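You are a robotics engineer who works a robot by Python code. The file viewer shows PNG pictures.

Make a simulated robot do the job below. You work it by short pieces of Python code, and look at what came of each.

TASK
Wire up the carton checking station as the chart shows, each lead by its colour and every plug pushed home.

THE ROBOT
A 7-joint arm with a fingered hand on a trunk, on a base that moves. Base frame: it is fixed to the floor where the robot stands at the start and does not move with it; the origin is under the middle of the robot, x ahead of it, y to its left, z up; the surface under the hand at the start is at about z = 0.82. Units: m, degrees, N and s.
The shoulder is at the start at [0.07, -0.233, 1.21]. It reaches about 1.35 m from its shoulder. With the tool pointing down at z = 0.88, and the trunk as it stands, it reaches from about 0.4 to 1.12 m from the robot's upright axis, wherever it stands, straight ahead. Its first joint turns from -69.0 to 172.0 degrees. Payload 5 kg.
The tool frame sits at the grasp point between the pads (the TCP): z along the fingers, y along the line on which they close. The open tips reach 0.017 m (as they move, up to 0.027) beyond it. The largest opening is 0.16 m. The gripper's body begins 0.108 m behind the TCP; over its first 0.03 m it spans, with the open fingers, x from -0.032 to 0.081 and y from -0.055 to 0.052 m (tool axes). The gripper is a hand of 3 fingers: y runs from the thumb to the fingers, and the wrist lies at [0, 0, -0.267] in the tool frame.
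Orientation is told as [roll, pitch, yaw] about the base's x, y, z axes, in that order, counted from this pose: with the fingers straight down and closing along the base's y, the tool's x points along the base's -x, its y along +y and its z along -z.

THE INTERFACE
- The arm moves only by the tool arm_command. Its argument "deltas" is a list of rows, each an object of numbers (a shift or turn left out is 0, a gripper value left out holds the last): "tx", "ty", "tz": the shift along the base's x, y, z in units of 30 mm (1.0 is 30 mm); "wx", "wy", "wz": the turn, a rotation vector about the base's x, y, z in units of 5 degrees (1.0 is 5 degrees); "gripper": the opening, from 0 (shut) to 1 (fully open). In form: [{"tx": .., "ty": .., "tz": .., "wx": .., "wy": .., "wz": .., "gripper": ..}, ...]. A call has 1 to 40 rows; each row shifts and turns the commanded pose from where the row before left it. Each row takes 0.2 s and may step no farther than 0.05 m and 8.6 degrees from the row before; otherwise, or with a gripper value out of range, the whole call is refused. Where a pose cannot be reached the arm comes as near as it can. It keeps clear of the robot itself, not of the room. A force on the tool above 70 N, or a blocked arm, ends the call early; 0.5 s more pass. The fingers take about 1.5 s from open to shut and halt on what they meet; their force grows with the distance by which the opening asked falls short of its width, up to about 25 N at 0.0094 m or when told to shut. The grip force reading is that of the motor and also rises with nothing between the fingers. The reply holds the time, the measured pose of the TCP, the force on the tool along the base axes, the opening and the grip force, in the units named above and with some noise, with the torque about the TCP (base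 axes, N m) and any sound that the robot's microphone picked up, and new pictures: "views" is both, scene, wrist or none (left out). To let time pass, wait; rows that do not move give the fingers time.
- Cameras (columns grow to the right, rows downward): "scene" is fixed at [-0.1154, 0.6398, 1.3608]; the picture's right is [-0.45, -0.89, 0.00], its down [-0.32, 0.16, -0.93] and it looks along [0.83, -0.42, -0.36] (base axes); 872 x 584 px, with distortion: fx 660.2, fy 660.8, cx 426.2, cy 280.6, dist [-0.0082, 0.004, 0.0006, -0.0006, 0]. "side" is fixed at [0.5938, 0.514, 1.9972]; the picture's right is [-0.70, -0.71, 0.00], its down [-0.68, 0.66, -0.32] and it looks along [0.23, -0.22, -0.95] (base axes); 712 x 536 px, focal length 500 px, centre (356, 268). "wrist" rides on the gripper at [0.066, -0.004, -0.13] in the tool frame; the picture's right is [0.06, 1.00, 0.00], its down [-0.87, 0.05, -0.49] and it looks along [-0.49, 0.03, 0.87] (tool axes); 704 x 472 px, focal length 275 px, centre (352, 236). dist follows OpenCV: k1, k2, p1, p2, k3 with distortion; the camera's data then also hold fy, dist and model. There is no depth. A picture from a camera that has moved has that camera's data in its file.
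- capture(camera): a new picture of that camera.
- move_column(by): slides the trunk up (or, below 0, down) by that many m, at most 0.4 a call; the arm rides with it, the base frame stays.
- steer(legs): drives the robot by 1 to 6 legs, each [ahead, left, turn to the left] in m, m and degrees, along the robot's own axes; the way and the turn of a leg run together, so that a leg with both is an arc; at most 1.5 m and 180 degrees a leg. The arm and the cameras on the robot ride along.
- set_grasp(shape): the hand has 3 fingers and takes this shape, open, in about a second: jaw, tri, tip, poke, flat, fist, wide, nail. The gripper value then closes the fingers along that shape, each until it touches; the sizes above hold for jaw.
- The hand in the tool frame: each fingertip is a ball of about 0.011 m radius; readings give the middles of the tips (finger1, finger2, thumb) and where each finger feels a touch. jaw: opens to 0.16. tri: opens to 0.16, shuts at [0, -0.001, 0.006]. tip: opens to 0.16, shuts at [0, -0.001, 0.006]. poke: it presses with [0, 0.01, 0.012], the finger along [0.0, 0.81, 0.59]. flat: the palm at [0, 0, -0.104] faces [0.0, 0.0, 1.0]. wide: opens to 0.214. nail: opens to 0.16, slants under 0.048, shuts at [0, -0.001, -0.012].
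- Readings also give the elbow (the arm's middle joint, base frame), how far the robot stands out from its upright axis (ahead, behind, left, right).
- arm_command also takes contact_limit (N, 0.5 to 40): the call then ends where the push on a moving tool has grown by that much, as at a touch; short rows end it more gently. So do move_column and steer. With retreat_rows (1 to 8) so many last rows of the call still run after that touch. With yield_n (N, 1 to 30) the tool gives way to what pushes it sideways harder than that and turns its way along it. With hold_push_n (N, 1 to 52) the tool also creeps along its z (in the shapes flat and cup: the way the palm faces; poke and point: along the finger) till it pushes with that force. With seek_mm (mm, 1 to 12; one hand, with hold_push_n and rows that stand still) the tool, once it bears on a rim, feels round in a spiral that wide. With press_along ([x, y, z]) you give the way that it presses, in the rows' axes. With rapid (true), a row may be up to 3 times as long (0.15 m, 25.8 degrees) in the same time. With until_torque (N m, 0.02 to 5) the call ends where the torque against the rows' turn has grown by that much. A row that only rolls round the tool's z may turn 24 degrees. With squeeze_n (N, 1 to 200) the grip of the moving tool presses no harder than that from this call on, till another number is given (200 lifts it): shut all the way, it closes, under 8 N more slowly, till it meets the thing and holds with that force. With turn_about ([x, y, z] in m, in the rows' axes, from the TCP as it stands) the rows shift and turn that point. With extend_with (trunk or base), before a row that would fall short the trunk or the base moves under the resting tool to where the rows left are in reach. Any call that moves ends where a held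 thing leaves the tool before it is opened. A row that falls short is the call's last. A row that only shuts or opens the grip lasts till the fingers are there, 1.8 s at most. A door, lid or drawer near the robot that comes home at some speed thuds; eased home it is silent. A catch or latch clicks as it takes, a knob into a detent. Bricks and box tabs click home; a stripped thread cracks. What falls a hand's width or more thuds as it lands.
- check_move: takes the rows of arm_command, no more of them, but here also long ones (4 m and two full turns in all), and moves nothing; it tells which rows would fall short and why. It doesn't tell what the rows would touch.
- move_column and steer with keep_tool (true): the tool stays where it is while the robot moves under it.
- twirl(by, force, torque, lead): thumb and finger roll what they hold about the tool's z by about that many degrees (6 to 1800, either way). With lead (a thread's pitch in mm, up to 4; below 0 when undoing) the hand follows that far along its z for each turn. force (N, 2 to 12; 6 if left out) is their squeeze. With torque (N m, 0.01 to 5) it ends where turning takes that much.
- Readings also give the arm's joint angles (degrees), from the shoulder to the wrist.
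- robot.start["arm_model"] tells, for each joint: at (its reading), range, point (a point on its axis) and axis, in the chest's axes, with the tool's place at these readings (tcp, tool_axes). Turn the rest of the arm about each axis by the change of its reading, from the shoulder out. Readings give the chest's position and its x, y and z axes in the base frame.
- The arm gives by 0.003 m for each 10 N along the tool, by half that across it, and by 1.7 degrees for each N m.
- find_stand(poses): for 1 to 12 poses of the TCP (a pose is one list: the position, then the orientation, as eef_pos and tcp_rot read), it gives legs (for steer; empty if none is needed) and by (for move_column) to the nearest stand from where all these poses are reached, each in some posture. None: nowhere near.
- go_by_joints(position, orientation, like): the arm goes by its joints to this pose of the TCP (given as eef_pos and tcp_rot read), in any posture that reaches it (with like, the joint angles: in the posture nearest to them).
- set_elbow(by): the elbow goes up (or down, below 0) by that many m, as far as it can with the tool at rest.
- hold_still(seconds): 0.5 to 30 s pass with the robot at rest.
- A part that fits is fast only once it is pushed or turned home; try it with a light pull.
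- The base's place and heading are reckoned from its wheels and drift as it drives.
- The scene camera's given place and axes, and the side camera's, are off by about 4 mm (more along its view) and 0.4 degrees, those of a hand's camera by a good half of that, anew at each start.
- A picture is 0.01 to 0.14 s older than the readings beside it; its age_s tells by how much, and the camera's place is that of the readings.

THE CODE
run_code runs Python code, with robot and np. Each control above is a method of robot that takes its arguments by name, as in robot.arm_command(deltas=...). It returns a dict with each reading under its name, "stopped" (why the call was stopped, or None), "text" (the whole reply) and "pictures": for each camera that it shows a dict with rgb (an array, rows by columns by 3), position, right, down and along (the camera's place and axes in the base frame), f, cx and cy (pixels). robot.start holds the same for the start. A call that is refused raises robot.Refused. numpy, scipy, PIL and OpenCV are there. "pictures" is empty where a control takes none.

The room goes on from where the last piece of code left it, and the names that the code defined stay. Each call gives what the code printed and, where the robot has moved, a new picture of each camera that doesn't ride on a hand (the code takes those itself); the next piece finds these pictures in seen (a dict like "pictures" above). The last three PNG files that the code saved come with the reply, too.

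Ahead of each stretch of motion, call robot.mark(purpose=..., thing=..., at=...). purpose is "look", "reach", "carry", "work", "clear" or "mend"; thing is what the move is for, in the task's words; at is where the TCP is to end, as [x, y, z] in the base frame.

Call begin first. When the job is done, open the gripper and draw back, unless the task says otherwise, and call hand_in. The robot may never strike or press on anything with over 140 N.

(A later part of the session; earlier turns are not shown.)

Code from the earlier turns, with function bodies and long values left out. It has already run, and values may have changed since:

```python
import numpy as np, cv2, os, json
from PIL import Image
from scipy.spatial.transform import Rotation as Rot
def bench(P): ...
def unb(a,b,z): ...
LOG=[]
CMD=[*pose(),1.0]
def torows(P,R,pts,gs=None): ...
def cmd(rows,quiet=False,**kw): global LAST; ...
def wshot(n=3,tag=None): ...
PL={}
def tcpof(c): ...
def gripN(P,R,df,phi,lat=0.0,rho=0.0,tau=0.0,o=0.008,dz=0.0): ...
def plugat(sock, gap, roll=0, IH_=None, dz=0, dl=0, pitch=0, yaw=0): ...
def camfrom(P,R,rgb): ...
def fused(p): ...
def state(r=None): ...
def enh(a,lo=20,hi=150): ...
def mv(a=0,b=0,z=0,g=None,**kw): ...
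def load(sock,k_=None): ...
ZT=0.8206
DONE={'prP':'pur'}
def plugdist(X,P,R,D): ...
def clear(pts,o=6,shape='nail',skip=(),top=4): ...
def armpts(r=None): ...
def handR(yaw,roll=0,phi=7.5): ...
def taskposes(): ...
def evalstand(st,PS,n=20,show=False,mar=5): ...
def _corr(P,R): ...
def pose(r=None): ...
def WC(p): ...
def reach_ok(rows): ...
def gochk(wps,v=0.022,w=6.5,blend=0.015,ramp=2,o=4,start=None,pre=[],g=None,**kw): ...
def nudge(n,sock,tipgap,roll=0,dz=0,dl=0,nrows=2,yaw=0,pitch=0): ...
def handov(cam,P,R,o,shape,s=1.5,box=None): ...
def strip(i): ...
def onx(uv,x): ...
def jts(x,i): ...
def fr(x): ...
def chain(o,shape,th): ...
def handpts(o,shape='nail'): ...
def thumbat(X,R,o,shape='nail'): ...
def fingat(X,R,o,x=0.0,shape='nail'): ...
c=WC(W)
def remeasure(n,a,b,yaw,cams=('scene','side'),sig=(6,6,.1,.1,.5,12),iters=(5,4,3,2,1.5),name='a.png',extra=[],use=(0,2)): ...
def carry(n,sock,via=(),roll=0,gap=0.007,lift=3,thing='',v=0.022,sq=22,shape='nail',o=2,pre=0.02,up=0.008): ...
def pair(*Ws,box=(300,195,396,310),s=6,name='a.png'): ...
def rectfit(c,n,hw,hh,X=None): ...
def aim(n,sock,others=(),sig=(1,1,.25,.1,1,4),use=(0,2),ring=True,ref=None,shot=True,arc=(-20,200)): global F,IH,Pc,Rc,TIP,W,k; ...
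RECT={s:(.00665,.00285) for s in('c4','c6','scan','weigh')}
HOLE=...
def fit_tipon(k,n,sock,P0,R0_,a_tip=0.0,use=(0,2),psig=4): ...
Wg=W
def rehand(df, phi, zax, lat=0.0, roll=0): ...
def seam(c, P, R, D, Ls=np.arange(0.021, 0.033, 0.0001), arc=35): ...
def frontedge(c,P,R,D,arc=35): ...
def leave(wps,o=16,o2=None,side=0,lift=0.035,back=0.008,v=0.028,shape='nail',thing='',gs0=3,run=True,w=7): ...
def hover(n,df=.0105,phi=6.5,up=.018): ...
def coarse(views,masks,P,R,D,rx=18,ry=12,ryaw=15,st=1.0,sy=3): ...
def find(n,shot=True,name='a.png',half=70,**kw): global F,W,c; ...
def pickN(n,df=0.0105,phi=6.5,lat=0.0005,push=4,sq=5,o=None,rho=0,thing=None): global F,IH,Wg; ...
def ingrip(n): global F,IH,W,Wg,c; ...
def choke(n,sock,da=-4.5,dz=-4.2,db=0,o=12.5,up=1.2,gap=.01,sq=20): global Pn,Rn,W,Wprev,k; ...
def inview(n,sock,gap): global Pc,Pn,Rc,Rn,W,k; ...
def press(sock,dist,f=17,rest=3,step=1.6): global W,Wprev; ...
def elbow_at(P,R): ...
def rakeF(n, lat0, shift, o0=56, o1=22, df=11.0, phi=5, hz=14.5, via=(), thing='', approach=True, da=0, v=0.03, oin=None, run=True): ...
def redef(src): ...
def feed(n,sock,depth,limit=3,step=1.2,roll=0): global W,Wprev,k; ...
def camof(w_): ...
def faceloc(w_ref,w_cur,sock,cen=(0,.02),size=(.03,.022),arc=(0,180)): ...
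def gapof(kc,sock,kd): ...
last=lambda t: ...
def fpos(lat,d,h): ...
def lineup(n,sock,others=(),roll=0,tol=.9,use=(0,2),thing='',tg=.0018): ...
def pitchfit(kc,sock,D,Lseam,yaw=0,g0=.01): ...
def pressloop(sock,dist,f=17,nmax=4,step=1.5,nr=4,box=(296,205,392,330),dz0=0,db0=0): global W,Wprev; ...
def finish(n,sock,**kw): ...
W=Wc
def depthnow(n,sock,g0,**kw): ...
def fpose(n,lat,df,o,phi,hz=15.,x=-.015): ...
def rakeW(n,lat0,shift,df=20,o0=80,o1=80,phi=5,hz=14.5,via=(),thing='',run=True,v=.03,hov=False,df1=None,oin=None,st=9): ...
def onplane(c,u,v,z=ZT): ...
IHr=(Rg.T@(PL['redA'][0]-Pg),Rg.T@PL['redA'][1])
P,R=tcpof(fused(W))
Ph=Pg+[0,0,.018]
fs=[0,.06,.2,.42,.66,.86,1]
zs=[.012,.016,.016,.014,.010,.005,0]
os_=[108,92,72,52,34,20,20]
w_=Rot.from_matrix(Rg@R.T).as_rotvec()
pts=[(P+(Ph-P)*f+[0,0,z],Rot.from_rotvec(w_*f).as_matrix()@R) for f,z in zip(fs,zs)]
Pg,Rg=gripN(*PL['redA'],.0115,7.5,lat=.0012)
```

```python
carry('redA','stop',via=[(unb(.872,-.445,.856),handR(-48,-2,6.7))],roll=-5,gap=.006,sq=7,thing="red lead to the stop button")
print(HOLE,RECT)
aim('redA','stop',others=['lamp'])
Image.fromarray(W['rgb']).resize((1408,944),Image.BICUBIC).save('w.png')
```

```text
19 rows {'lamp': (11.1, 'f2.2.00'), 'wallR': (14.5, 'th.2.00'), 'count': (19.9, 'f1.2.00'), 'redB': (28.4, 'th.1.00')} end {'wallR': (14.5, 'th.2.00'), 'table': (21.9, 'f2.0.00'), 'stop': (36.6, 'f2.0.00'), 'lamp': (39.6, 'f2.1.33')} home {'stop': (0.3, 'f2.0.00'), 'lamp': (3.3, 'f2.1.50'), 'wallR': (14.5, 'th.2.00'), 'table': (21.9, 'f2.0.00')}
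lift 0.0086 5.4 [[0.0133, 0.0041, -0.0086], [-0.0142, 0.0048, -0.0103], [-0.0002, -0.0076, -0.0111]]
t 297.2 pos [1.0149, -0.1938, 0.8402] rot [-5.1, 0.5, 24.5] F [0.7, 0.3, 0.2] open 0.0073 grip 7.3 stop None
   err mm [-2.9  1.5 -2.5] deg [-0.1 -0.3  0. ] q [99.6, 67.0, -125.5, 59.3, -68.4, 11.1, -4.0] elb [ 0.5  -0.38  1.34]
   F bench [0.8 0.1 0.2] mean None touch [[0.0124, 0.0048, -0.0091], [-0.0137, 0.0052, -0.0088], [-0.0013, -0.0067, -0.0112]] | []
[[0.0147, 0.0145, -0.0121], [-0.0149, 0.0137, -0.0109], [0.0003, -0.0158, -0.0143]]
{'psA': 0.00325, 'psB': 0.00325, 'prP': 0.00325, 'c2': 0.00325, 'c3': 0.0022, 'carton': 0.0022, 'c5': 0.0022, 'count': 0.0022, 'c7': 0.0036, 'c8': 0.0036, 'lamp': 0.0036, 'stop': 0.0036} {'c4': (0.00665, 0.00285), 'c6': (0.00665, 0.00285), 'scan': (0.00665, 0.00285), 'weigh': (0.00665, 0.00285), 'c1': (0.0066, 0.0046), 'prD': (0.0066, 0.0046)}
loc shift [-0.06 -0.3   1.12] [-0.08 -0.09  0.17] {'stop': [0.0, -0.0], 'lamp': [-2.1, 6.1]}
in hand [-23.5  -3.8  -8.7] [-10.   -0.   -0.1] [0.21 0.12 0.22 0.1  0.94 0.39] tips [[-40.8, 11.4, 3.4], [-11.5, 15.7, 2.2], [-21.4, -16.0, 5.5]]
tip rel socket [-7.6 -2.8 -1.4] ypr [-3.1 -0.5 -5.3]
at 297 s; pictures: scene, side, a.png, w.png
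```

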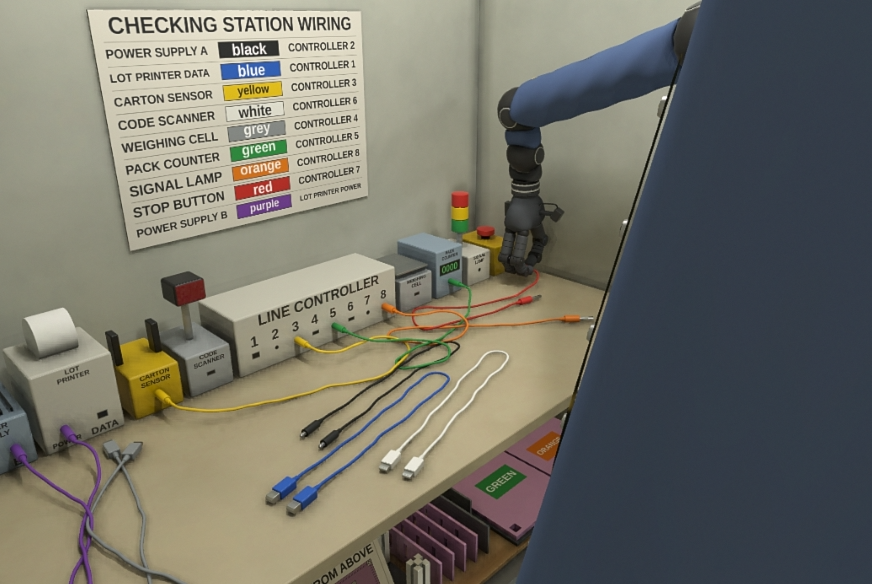

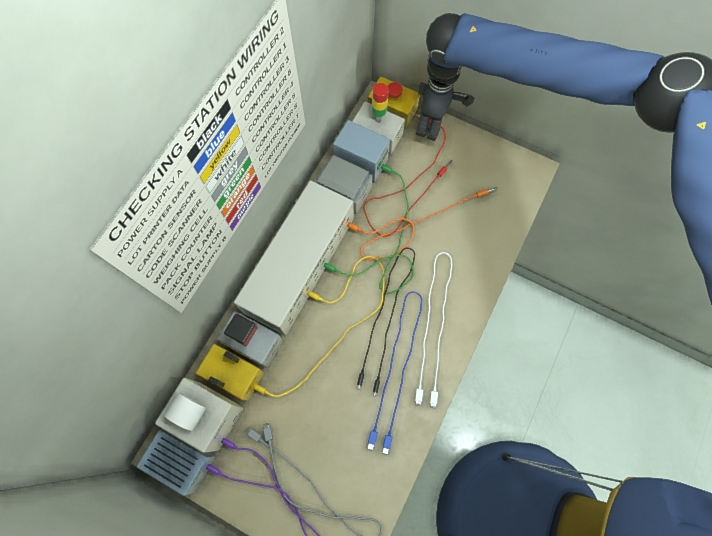

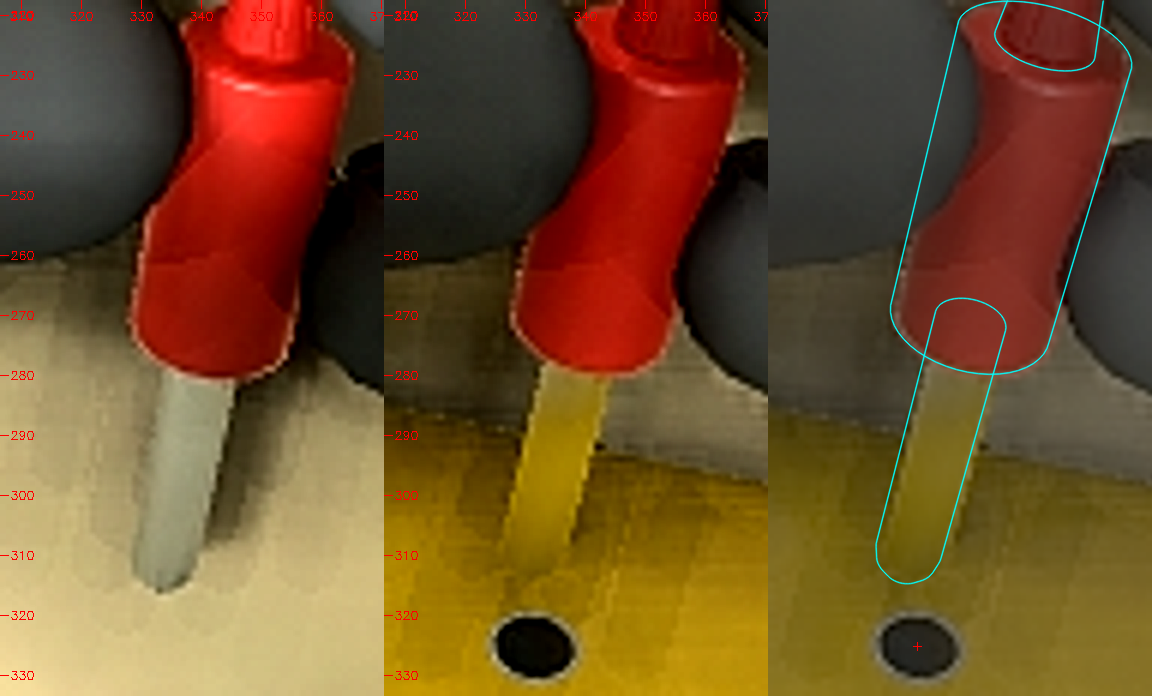

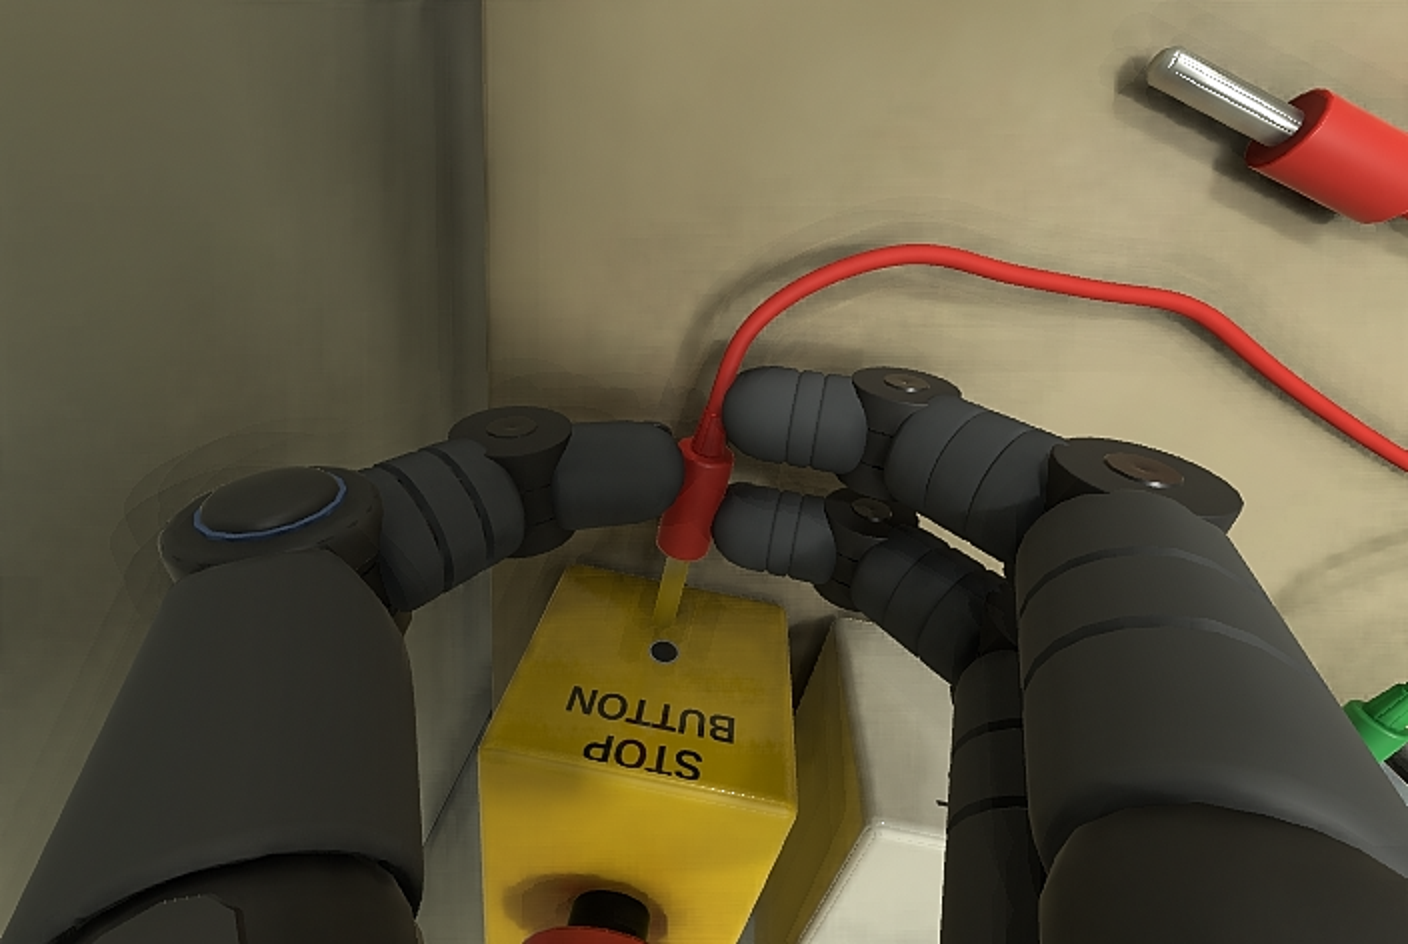

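```python
W=wshot(8,'aim stop'); aim('redA','stop',shot=False,sig=(.5,.5,.25,.1,1,2))
def stretch(a,lo=1,hi=99):
    a=a.astype(float); l,h=np.percentile(a,lo,axis=(0,1)),np.percentile(a,hi,axis=(0,1)); return np.clip((a-l)/(h-l)*255,0,255).astype(np.uint8)
def zoom(p,box,s=14):
    x0,y0,x1,y1=box; a=stretch(p['rgb'][y0:y1,x0:x1]); a=cv2.resize(a,None,fx=s,fy=s,interpolation=cv2.INTER_CUBIC)
    for y in range((y0+4)//5*5,y1,5): cv2.putText(a,str(y),(2,(y-y0)*s+4),0,.4,(255,0,255),1)
    for x in range((x0+4)//5*5,x1,5): cv2.putText(a,str(x),((x-x0)*s-10,12),0,.4,(255,0,255),1)
    return a
Image.fromarray(np.hstack([zoom(Wg,(318,283,350,319),18),zoom(W,(318,283,350,319),18)])).save('b.png')
```

```text
loc shift [ 0.55 -0.1   0.61] [ 0.01 -0.03 -0.01] {'stop': [0.0, -0.0]}
in hand [-23.6  -3.8  -8.7] [-10.    0.2  -0.1] [0.2  0.12 0.22 0.1  0.92 0.39] tips [[-40.9, 11.4, 3.3], [-11.6, 15.7, 2.2], [-21.4, -16.0, 5.5]]
tip rel socket [-7.  -2.9 -2.1] ypr [-3.4 -0.3 -5.2]
at 297 s; pictures: a.png, b.png
```

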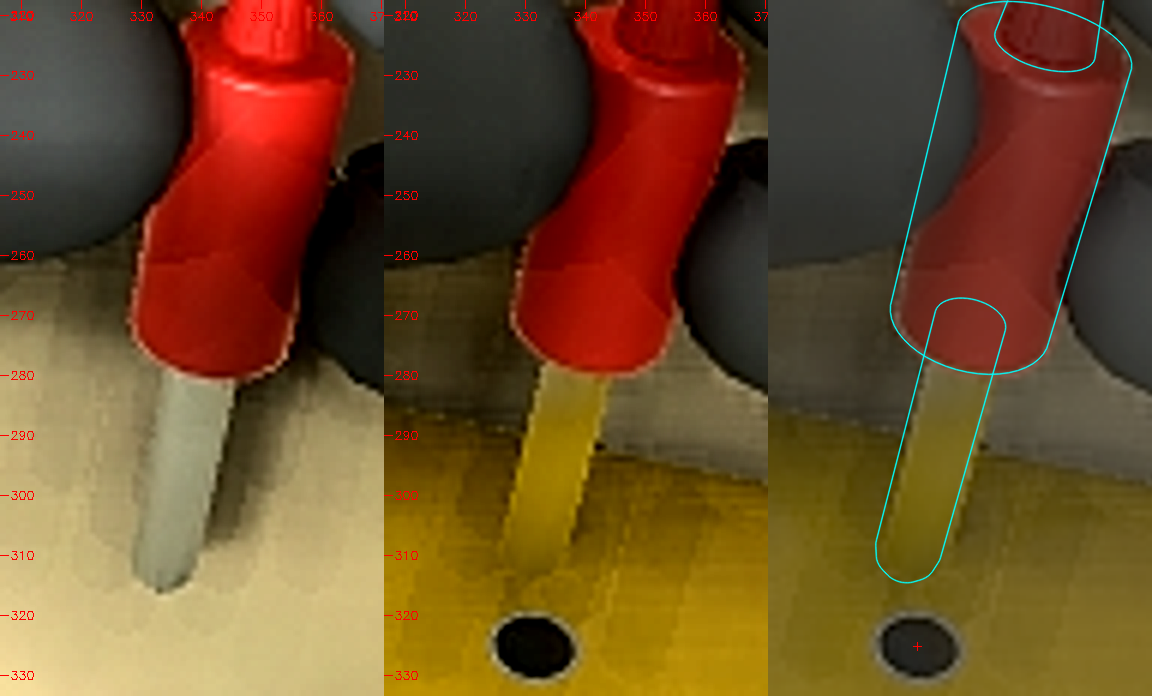

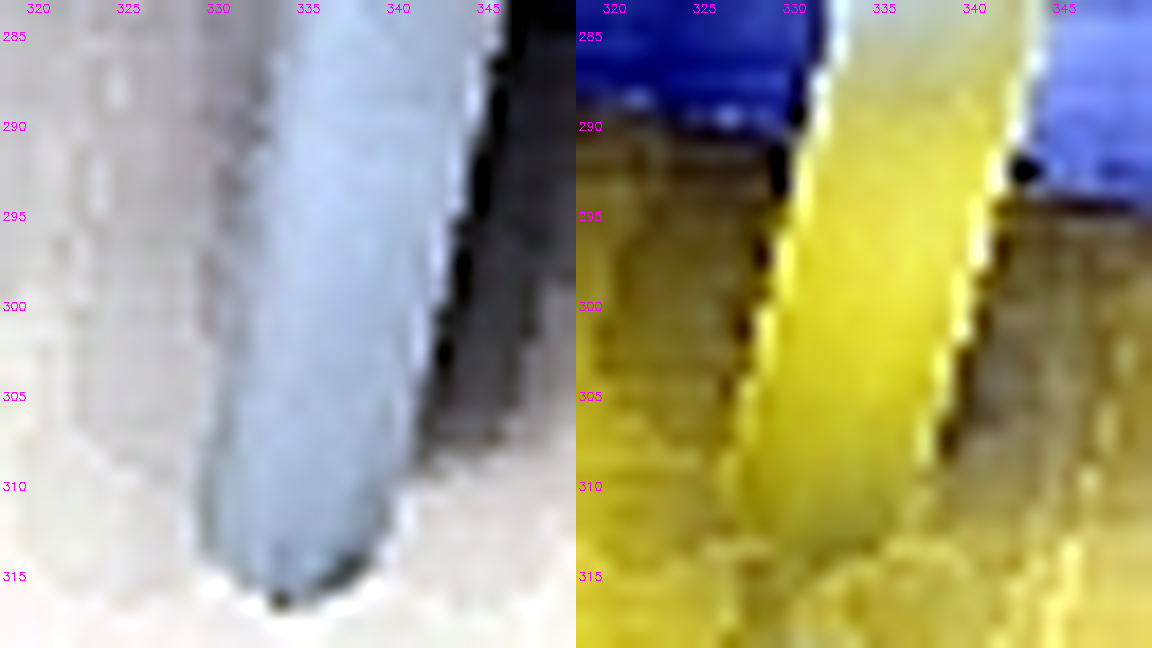

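```python
ok=lineup('redA','stop',roll=-5,thing="red plug into the stop button",tol=1.0); print(ok)
```

```text
F [-0.7 -0.4 -0.1]
loc shift [1.19 0.34 1.58] [ 0.01 -0.05  0.02] {'stop': [-0.0, -0.0]}
in hand [-23.7  -3.8  -8.7] [-9.9  0.2 -0.1] [0.2  0.12 0.21 0.1  0.92 0.37] tips [[-41.0, 11.4, 3.3], [-11.7, 15.7, 2.2], [-21.5, -16.0, 5.5]]
tip rel socket [-0.8 -0.2 -0.4] ypr [ 0.1 -0.  -5. ]
True
at 298 s; pictures: scene, side, a.png
```

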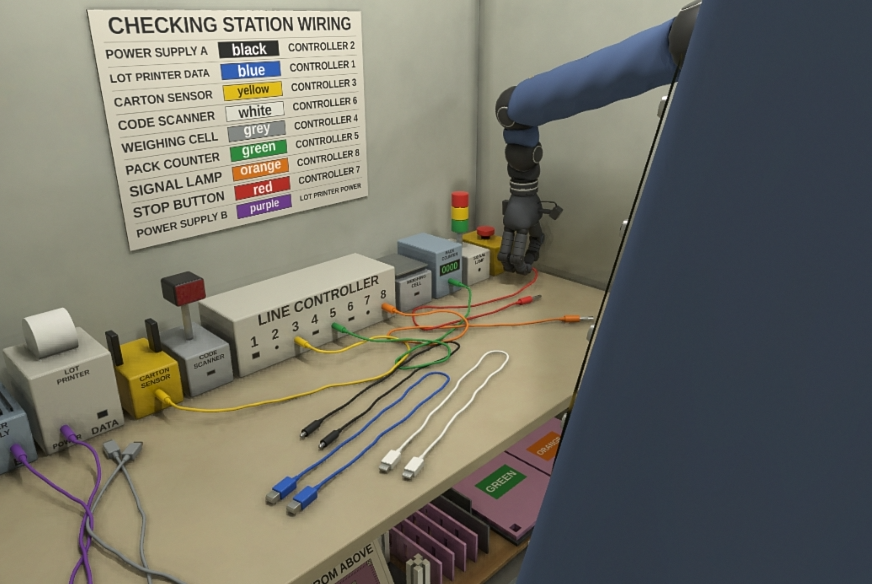

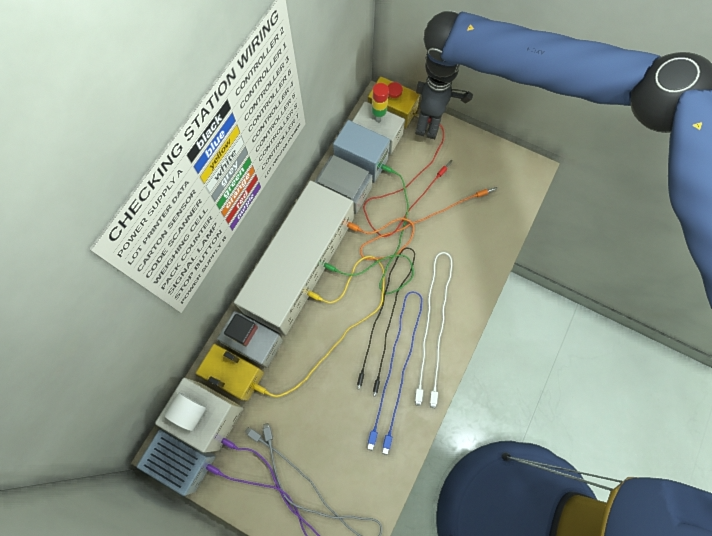

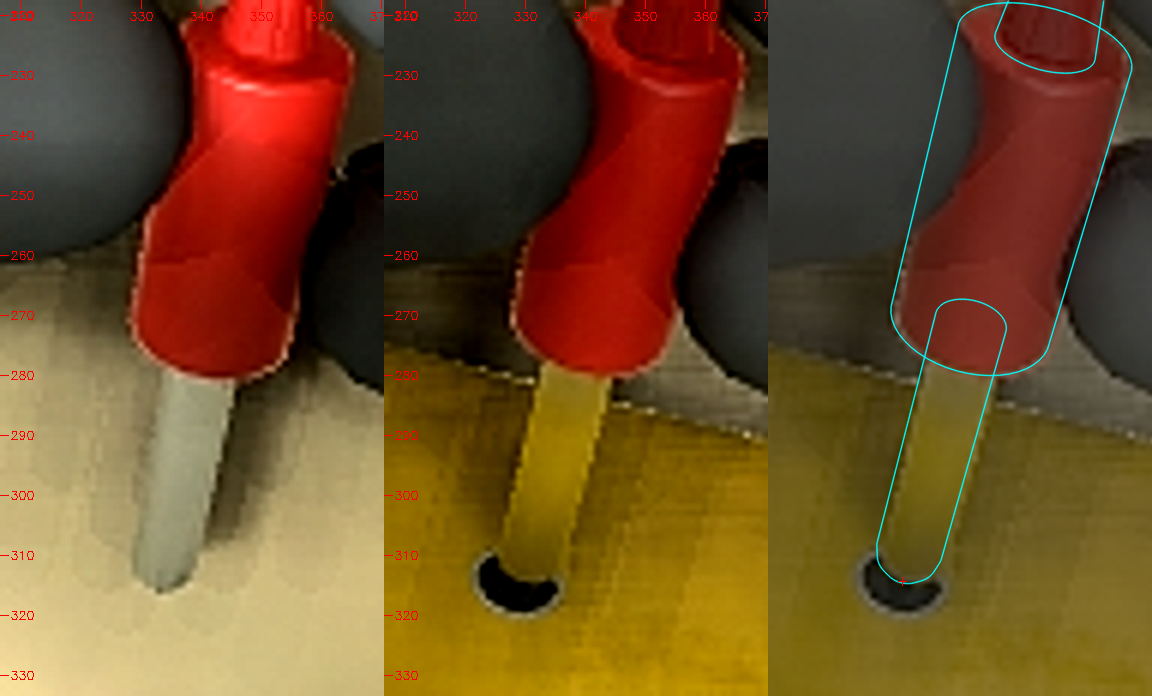

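```python
feed('redA','stop',13,limit=3,step=2.0,roll=-5)
```

```text
t 299.9 pos [1.0292, -0.1891, 0.84] rot [-4.9, 0.7, 27.7] F [-0.6, -1.1, 1.0] open 0.0072 grip 6.6 stop stopped in row 8: the force on the tool changed by as much as was asked; the commanded pose now lies on the row's line, as far along as the tool got
   err mm [-4.9  0.9 -0.3] deg [-0. -0.  0.] q [99.0, 65.2, -125.7, 56.3, -68.3, 12.8, -8.1] elb [ 0.52 -0.37  1.34]
   F bench [-0.9 -0.9  1. ] mean None touch [[0.0132, 0.0044, -0.0092], [-0.0134, 0.006, -0.0089], [-0.0024, -0.0072, -0.0109]] | []
moved [8.9 1.1 0.1] depth 8.1
at 300 s; pictures: scene, side, a.png
```

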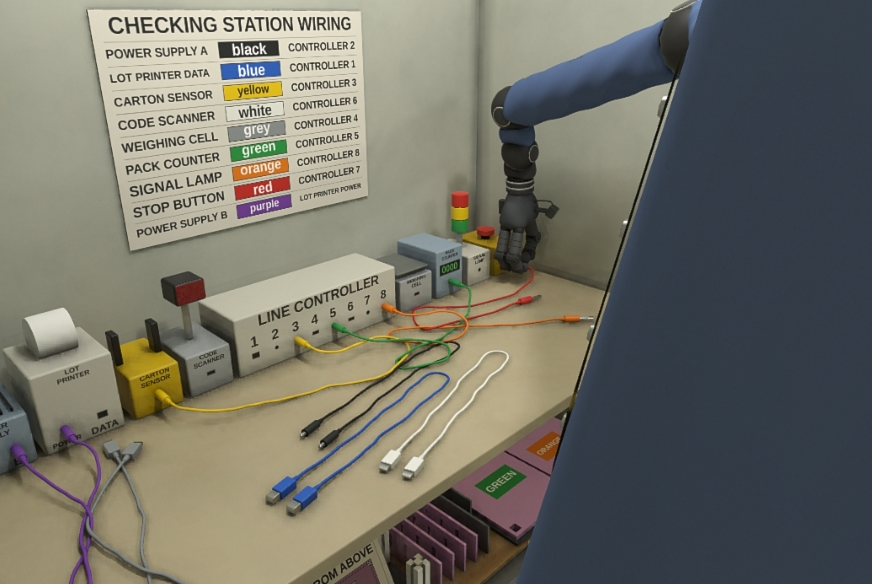

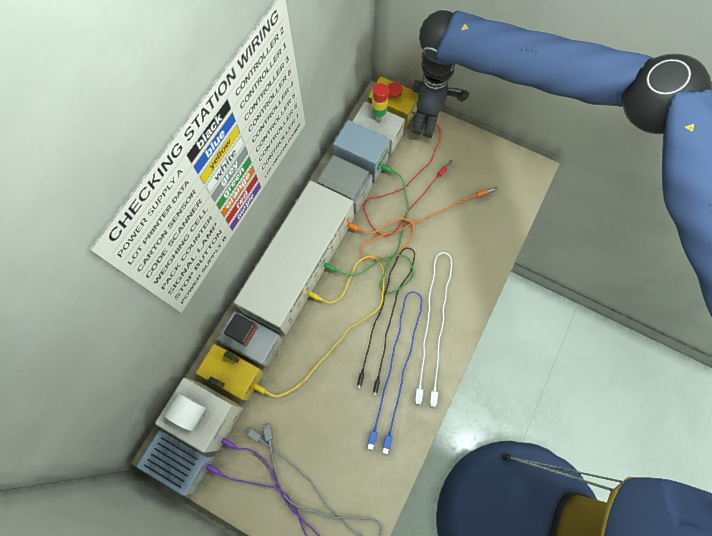

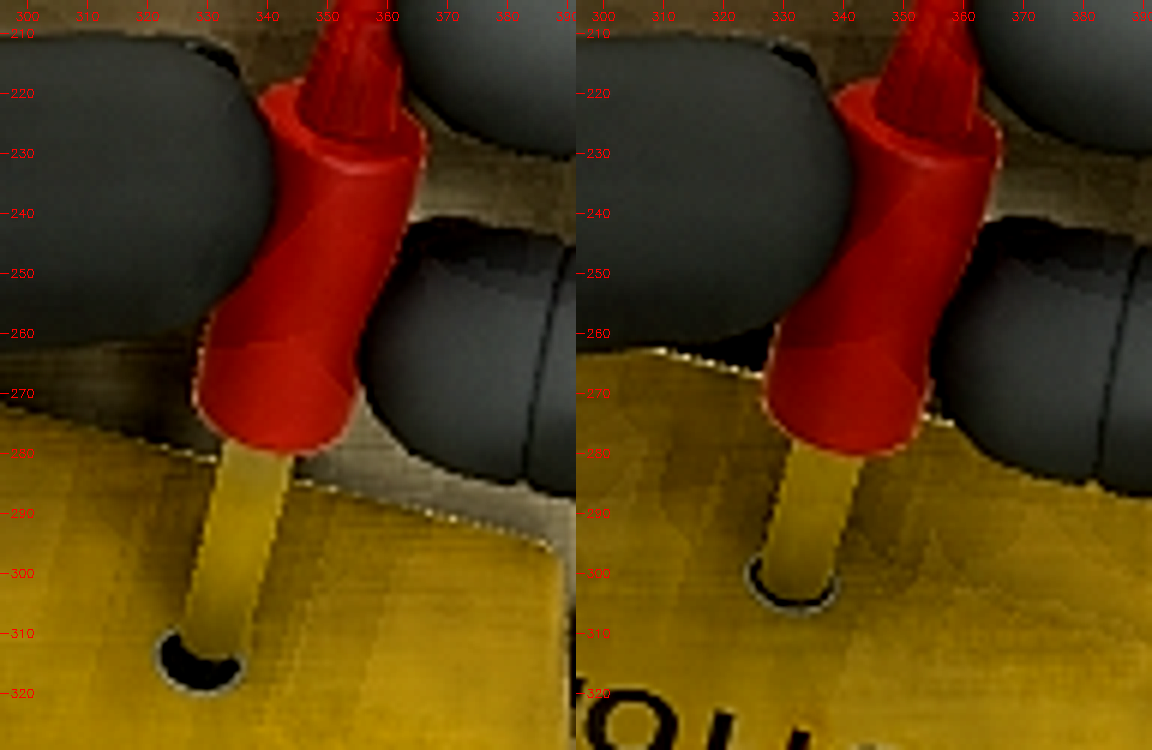

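```python
r=cmd([mv(.5,0,.4),mv(.5,0,.4)],squeeze_n=20); state()
sn=pressloop('stop',21.5,f=16,nmax=1,step=2.5,nr=6,dz0=1.0)
print(sn)
```

```text
t 300.6 pos [1.0306, -0.1895, 0.8417] rot [-4.9, 0.7, 27.8] F [-2.7, -1.4, 0.5] open 0.006 grip 20.0 stop None
   err mm [-4.7  0.   0.6] deg [-0.  -0.   0.1] q [98.9, 65.1, -125.6, 56.1, -68.4, 12.9, -8.1] elb [ 0.52 -0.37  1.34]
   F bench [-3.  -0.5  0.5] mean None touch [[0.0129, 0.0056, -0.0087], [-0.0146, 0.0046, -0.0098], [-0.001, -0.0061, -0.0106]] | []
0 moved [16.6 -0.7  1.4] F [-10.1  -1.1   1.2] 0.0054 20.7 None 
   F bench [-10.1  -1.1   1.2] mean None touch [[0.0129, 0.006, -0.0088], [-0.014, 0.0047, -0.0103], [-0.0016, -0.0056, -0.0101]] | []
False
at 302 s; pictures: scene, side, a.png
```

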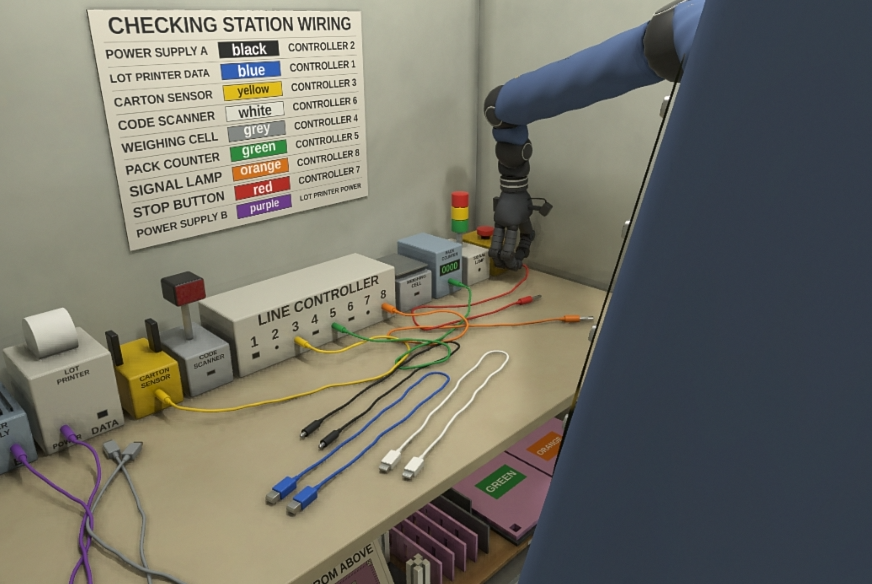

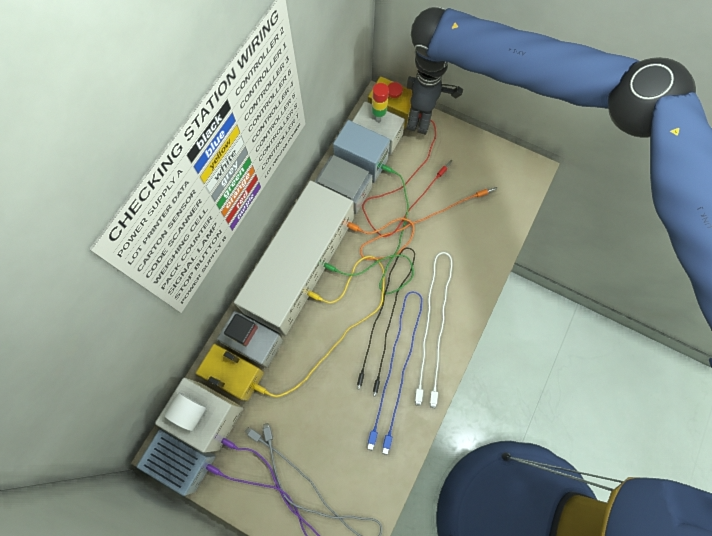

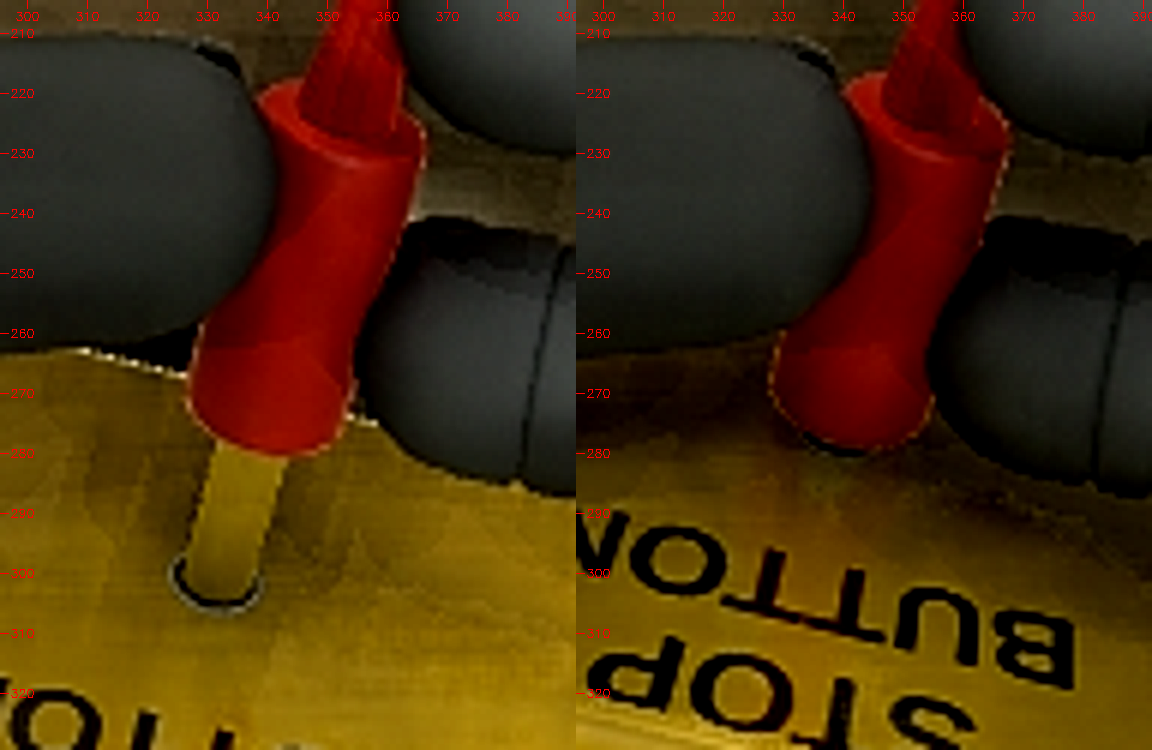

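```python
sn=pressloop('stop',4.5,f=17,nmax=2,step=1.5,nr=3)
print(sn); finish('redA','stop')
```

```text
0 moved [3.9 0.  0.2] F [-15.9  -0.    1.5] 0.0053 20.1 None SNAP
   F bench [-15.9  -0.    1.5] mean [-14.14, -4.79, 1.26] touch [[0.0145, 0.006, -0.009], [-0.0134, 0.0049, -0.0104], [-0.0025, -0.0058, -0.0105]] | ['heard: snap']
True
match 0.93 gap 0.0
at 303 s; pictures: scene, side, a.png
```

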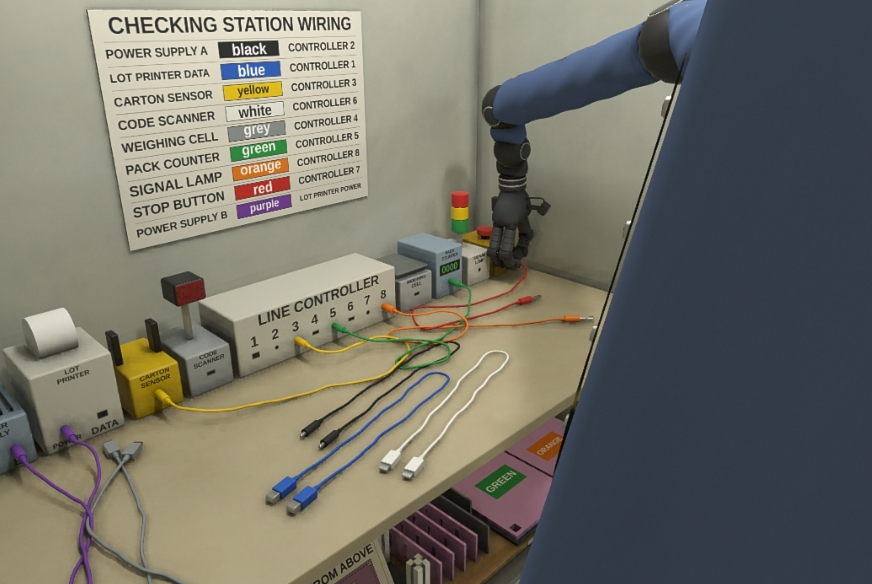

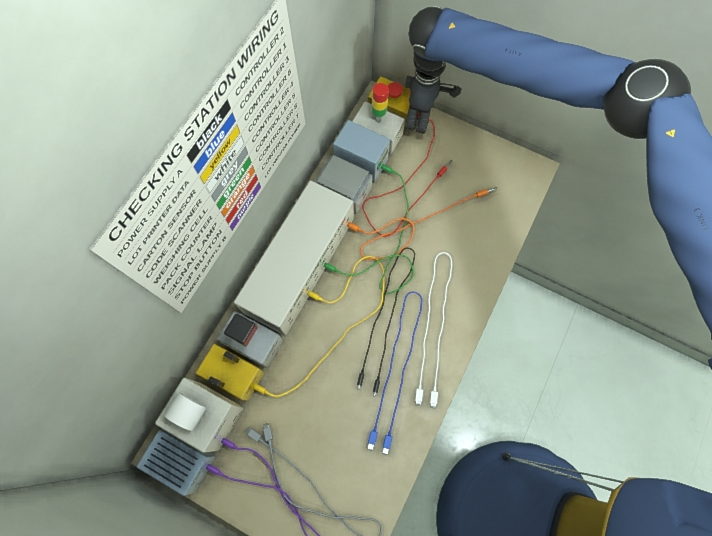

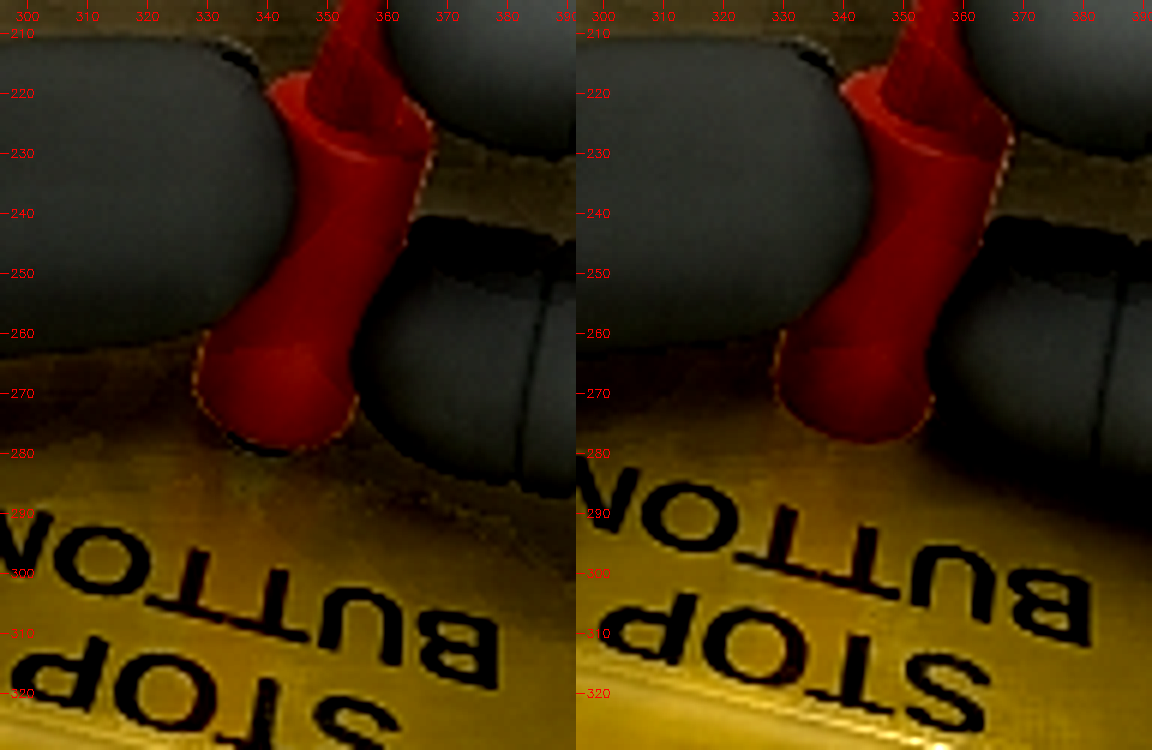

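```python
DONE['stop']='red'
Ph,Rh=hover('redB',df=.012,phi=7.5)
leave([(unb(.875,-.44,.872),handR(-35,0,0)),(Ph+[0,0,.012],Rh),(Ph,Rh)],o=19,o2=23,thing="the red lead's plug for controller 7")
find('redB',rx=10,ry=10,ryaw=15)
Image.fromarray(W['rgb']).resize((1408,944),Image.BICUBIC).save('w.png')
```

```text
19 rows {'redB': (13.8, 'f2.0.00', 18), 'wallR': (14.6, 'th.2.00', 2), 'table': (17.0, 'f2.0.00', 18), 'stop': (17.1, 'f2.0.00', 2), 'lamp': (18.9, 'f2.0.83', 2)}
   F bench [ 0.7 -0.5  0.2] mean None touch None | []
t 310.0 pos [0.8974, -0.0976, 0.8367] rot [-0.1, 0.2, -73.5] F [0.0, -0.8, -0.4] open 0.0219 grip 0.0 stop None
   err mm [4.9 2.2 0.5] deg [0.2 0.2 0.4] q [88.9, 78.0, -104.7, 84.1, -74.2, 1.3, 106.0] elb [ 0.41 -0.42  1.32]
redB [ 0.8202 -0.3933  0.8275] ypr [-101.8    0.2    0. ] med 0.21 [180] tips [[-46.9, 14.5, 22.3], [-17.7, 19.8, 20.6], [-24.4, -25.3, 23.3]]
at 310 s; pictures: scene, side, a.png, w.png
```

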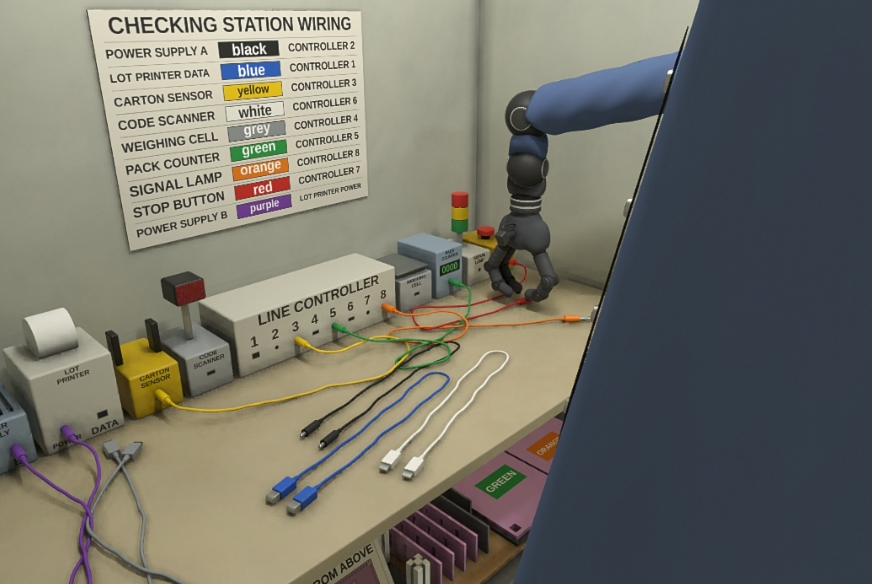

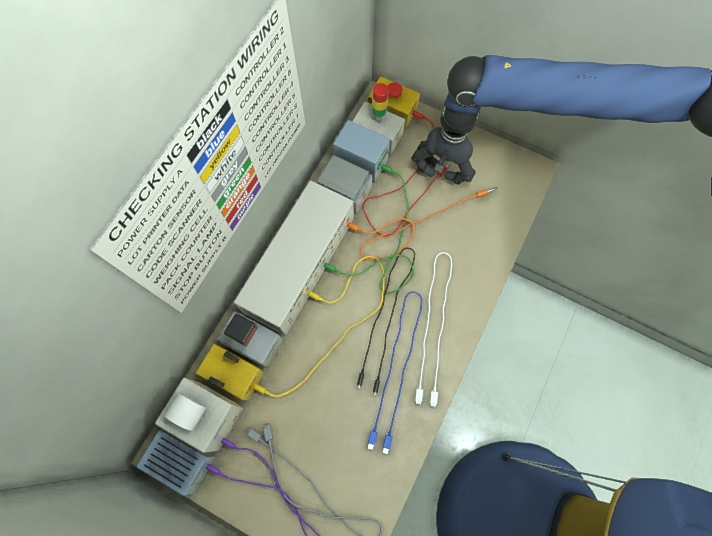

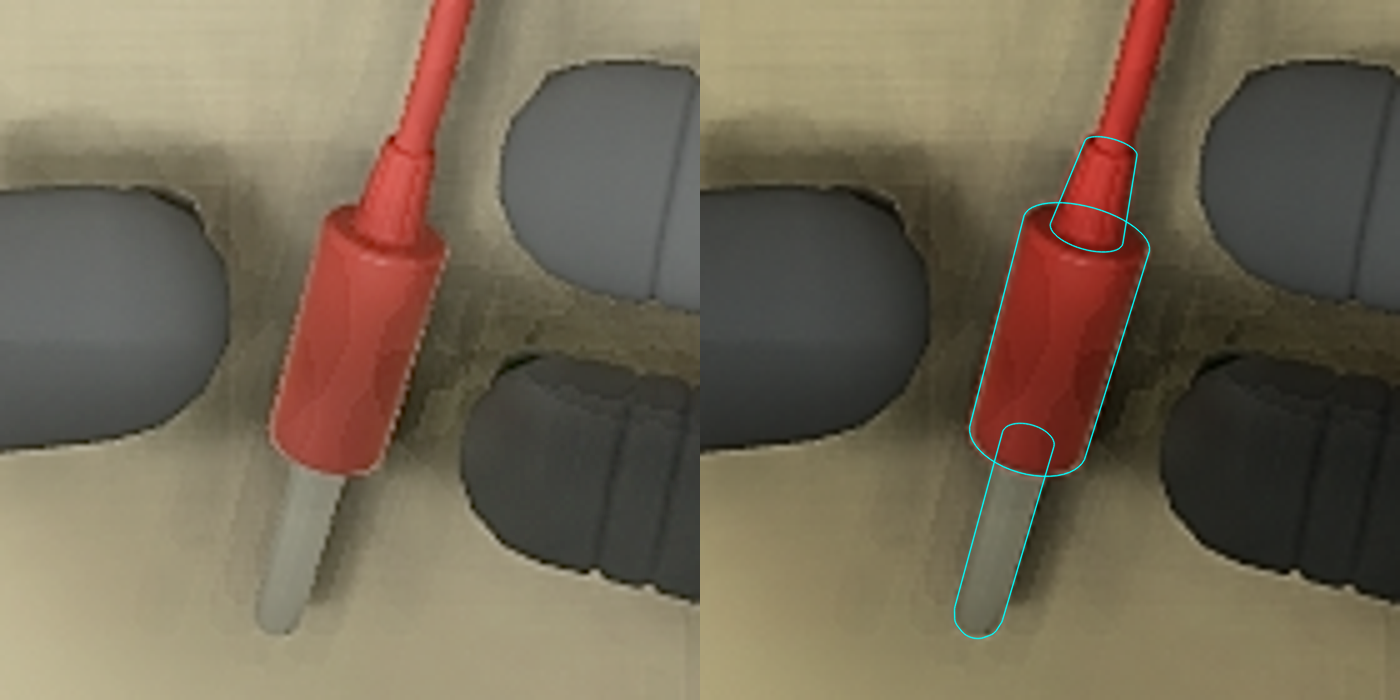

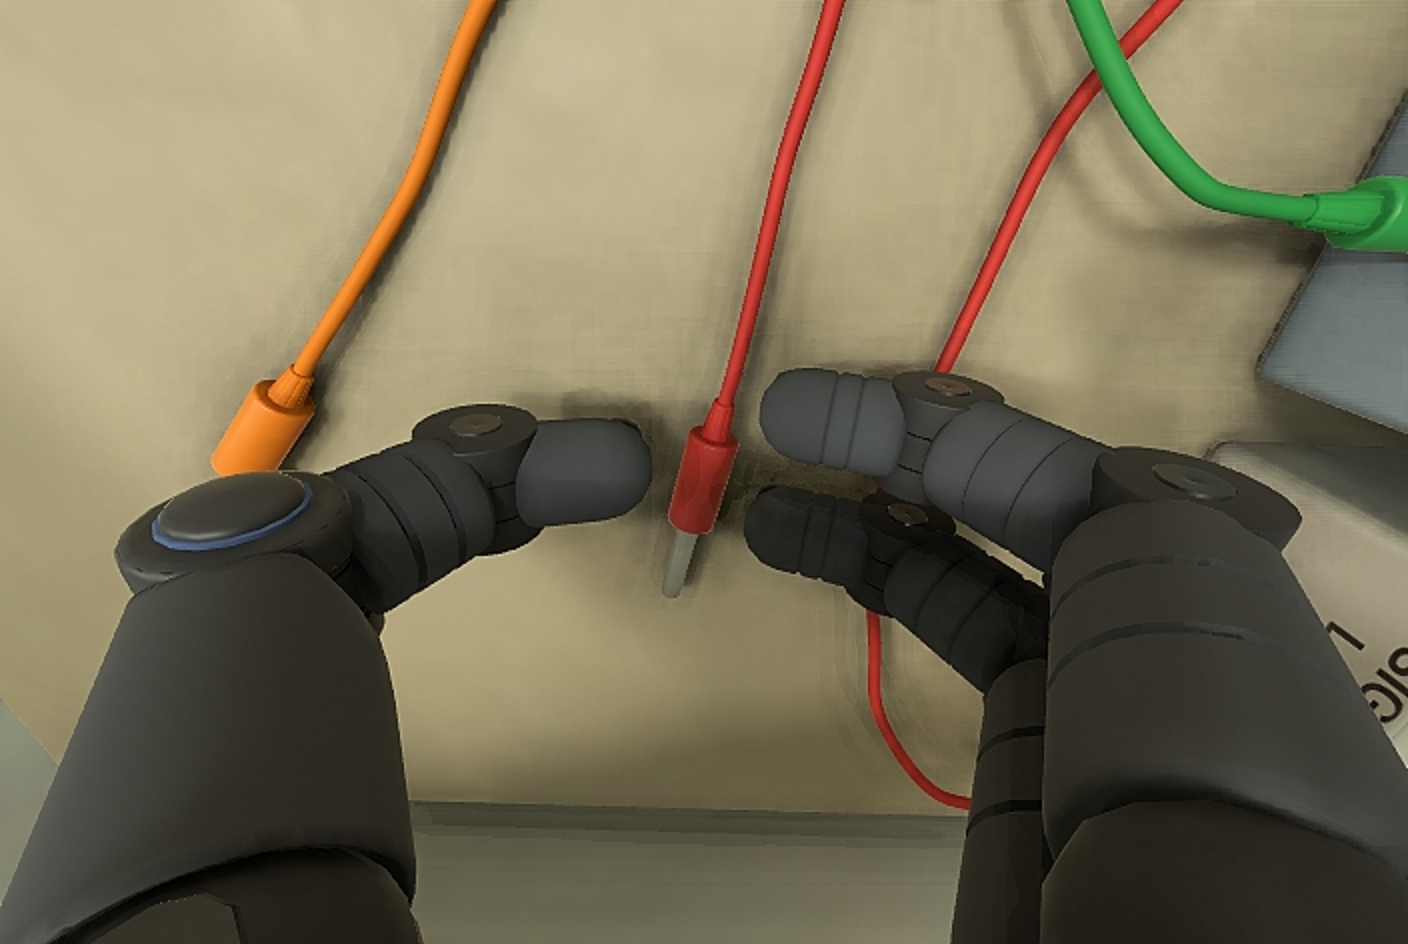

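```python
pickN('redB',df=.0125,phi=7.5,lat=.0003,thing="the red lead's plug for controller 7")
for roll in(-12,-14,-16,-18): print(roll,clear([plugat('c7',0,roll=roll)],o=8))
```

```text
down [0.9021, -0.1006, 0.8184] [0.9, 0.3, 4.5] [[0.0156, 0.018, -0.002], [-0.0164, 0.0193, -0.0012], [0.0001, -0.0231, -0.0026]]
t 313.3 pos [0.9017, -0.1005, 0.8182] rot [0.1, 0.1, -76.7] F [1.4, -0.2, 3.2] open 0.0082 grip 0.1 stop None
   err mm [ 1.8  0.1 -1. ] deg [-0.  -0.1 -0.3] q [86.9, 77.2, -104.6, 82.6, -72.1, 1.2, 108.7] elb [ 0.42 -0.43  1.31]
   F bench [ 1.3 -0.6  3.2] mean [0.38, -0.06, 4.38] touch [[0.0147, 0.0101, -0.0019], [-0.0154, 0.01, -0.0061], [-0.0001, -0.0117, -0.0073]] | []
redB ypr [-93.5   0.1   0. ] med 0.24 [121] tips [[-40.0, 12.4, 2.4], [-11.5, 16.2, 3.0], [-26.7, -17.3, 3.3]]
in hand [-26.   -1.4  -8.9] [ 1.  -0.  -0.1]
-12 {'ctl': (-3.3, 'f2.2.67'), '@c8': (1.0, 'th.0.83'), '@c5': (10.2, 'f2.1.67'), 'table': (19.5, 'f1.0.00')}
-14 {'ctl': (-3.3, 'f2.2.67'), '@c8': (2.3, 'th.0.83'), '@c5': (8.0, 'f2.1.67'), 'table': (18.9, 'f1.0.00')}
-16 {'ctl': (-3.3, 'f2.2.83'), '@c8': (3.5, 'th.0.67'), '@c5': (5.9, 'f2.1.67'), 'table': (18.3, 'f1.0.00')}
-18 {'ctl': (-3.4, 'f2.2.83'), '@c5': (3.8, 'f2.1.67'), '@c8': (4.6, 'th.0.67'), 'table': (17.6, 'f1.1.00')}
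at 314 s; pictures: scene, side, b.png
```

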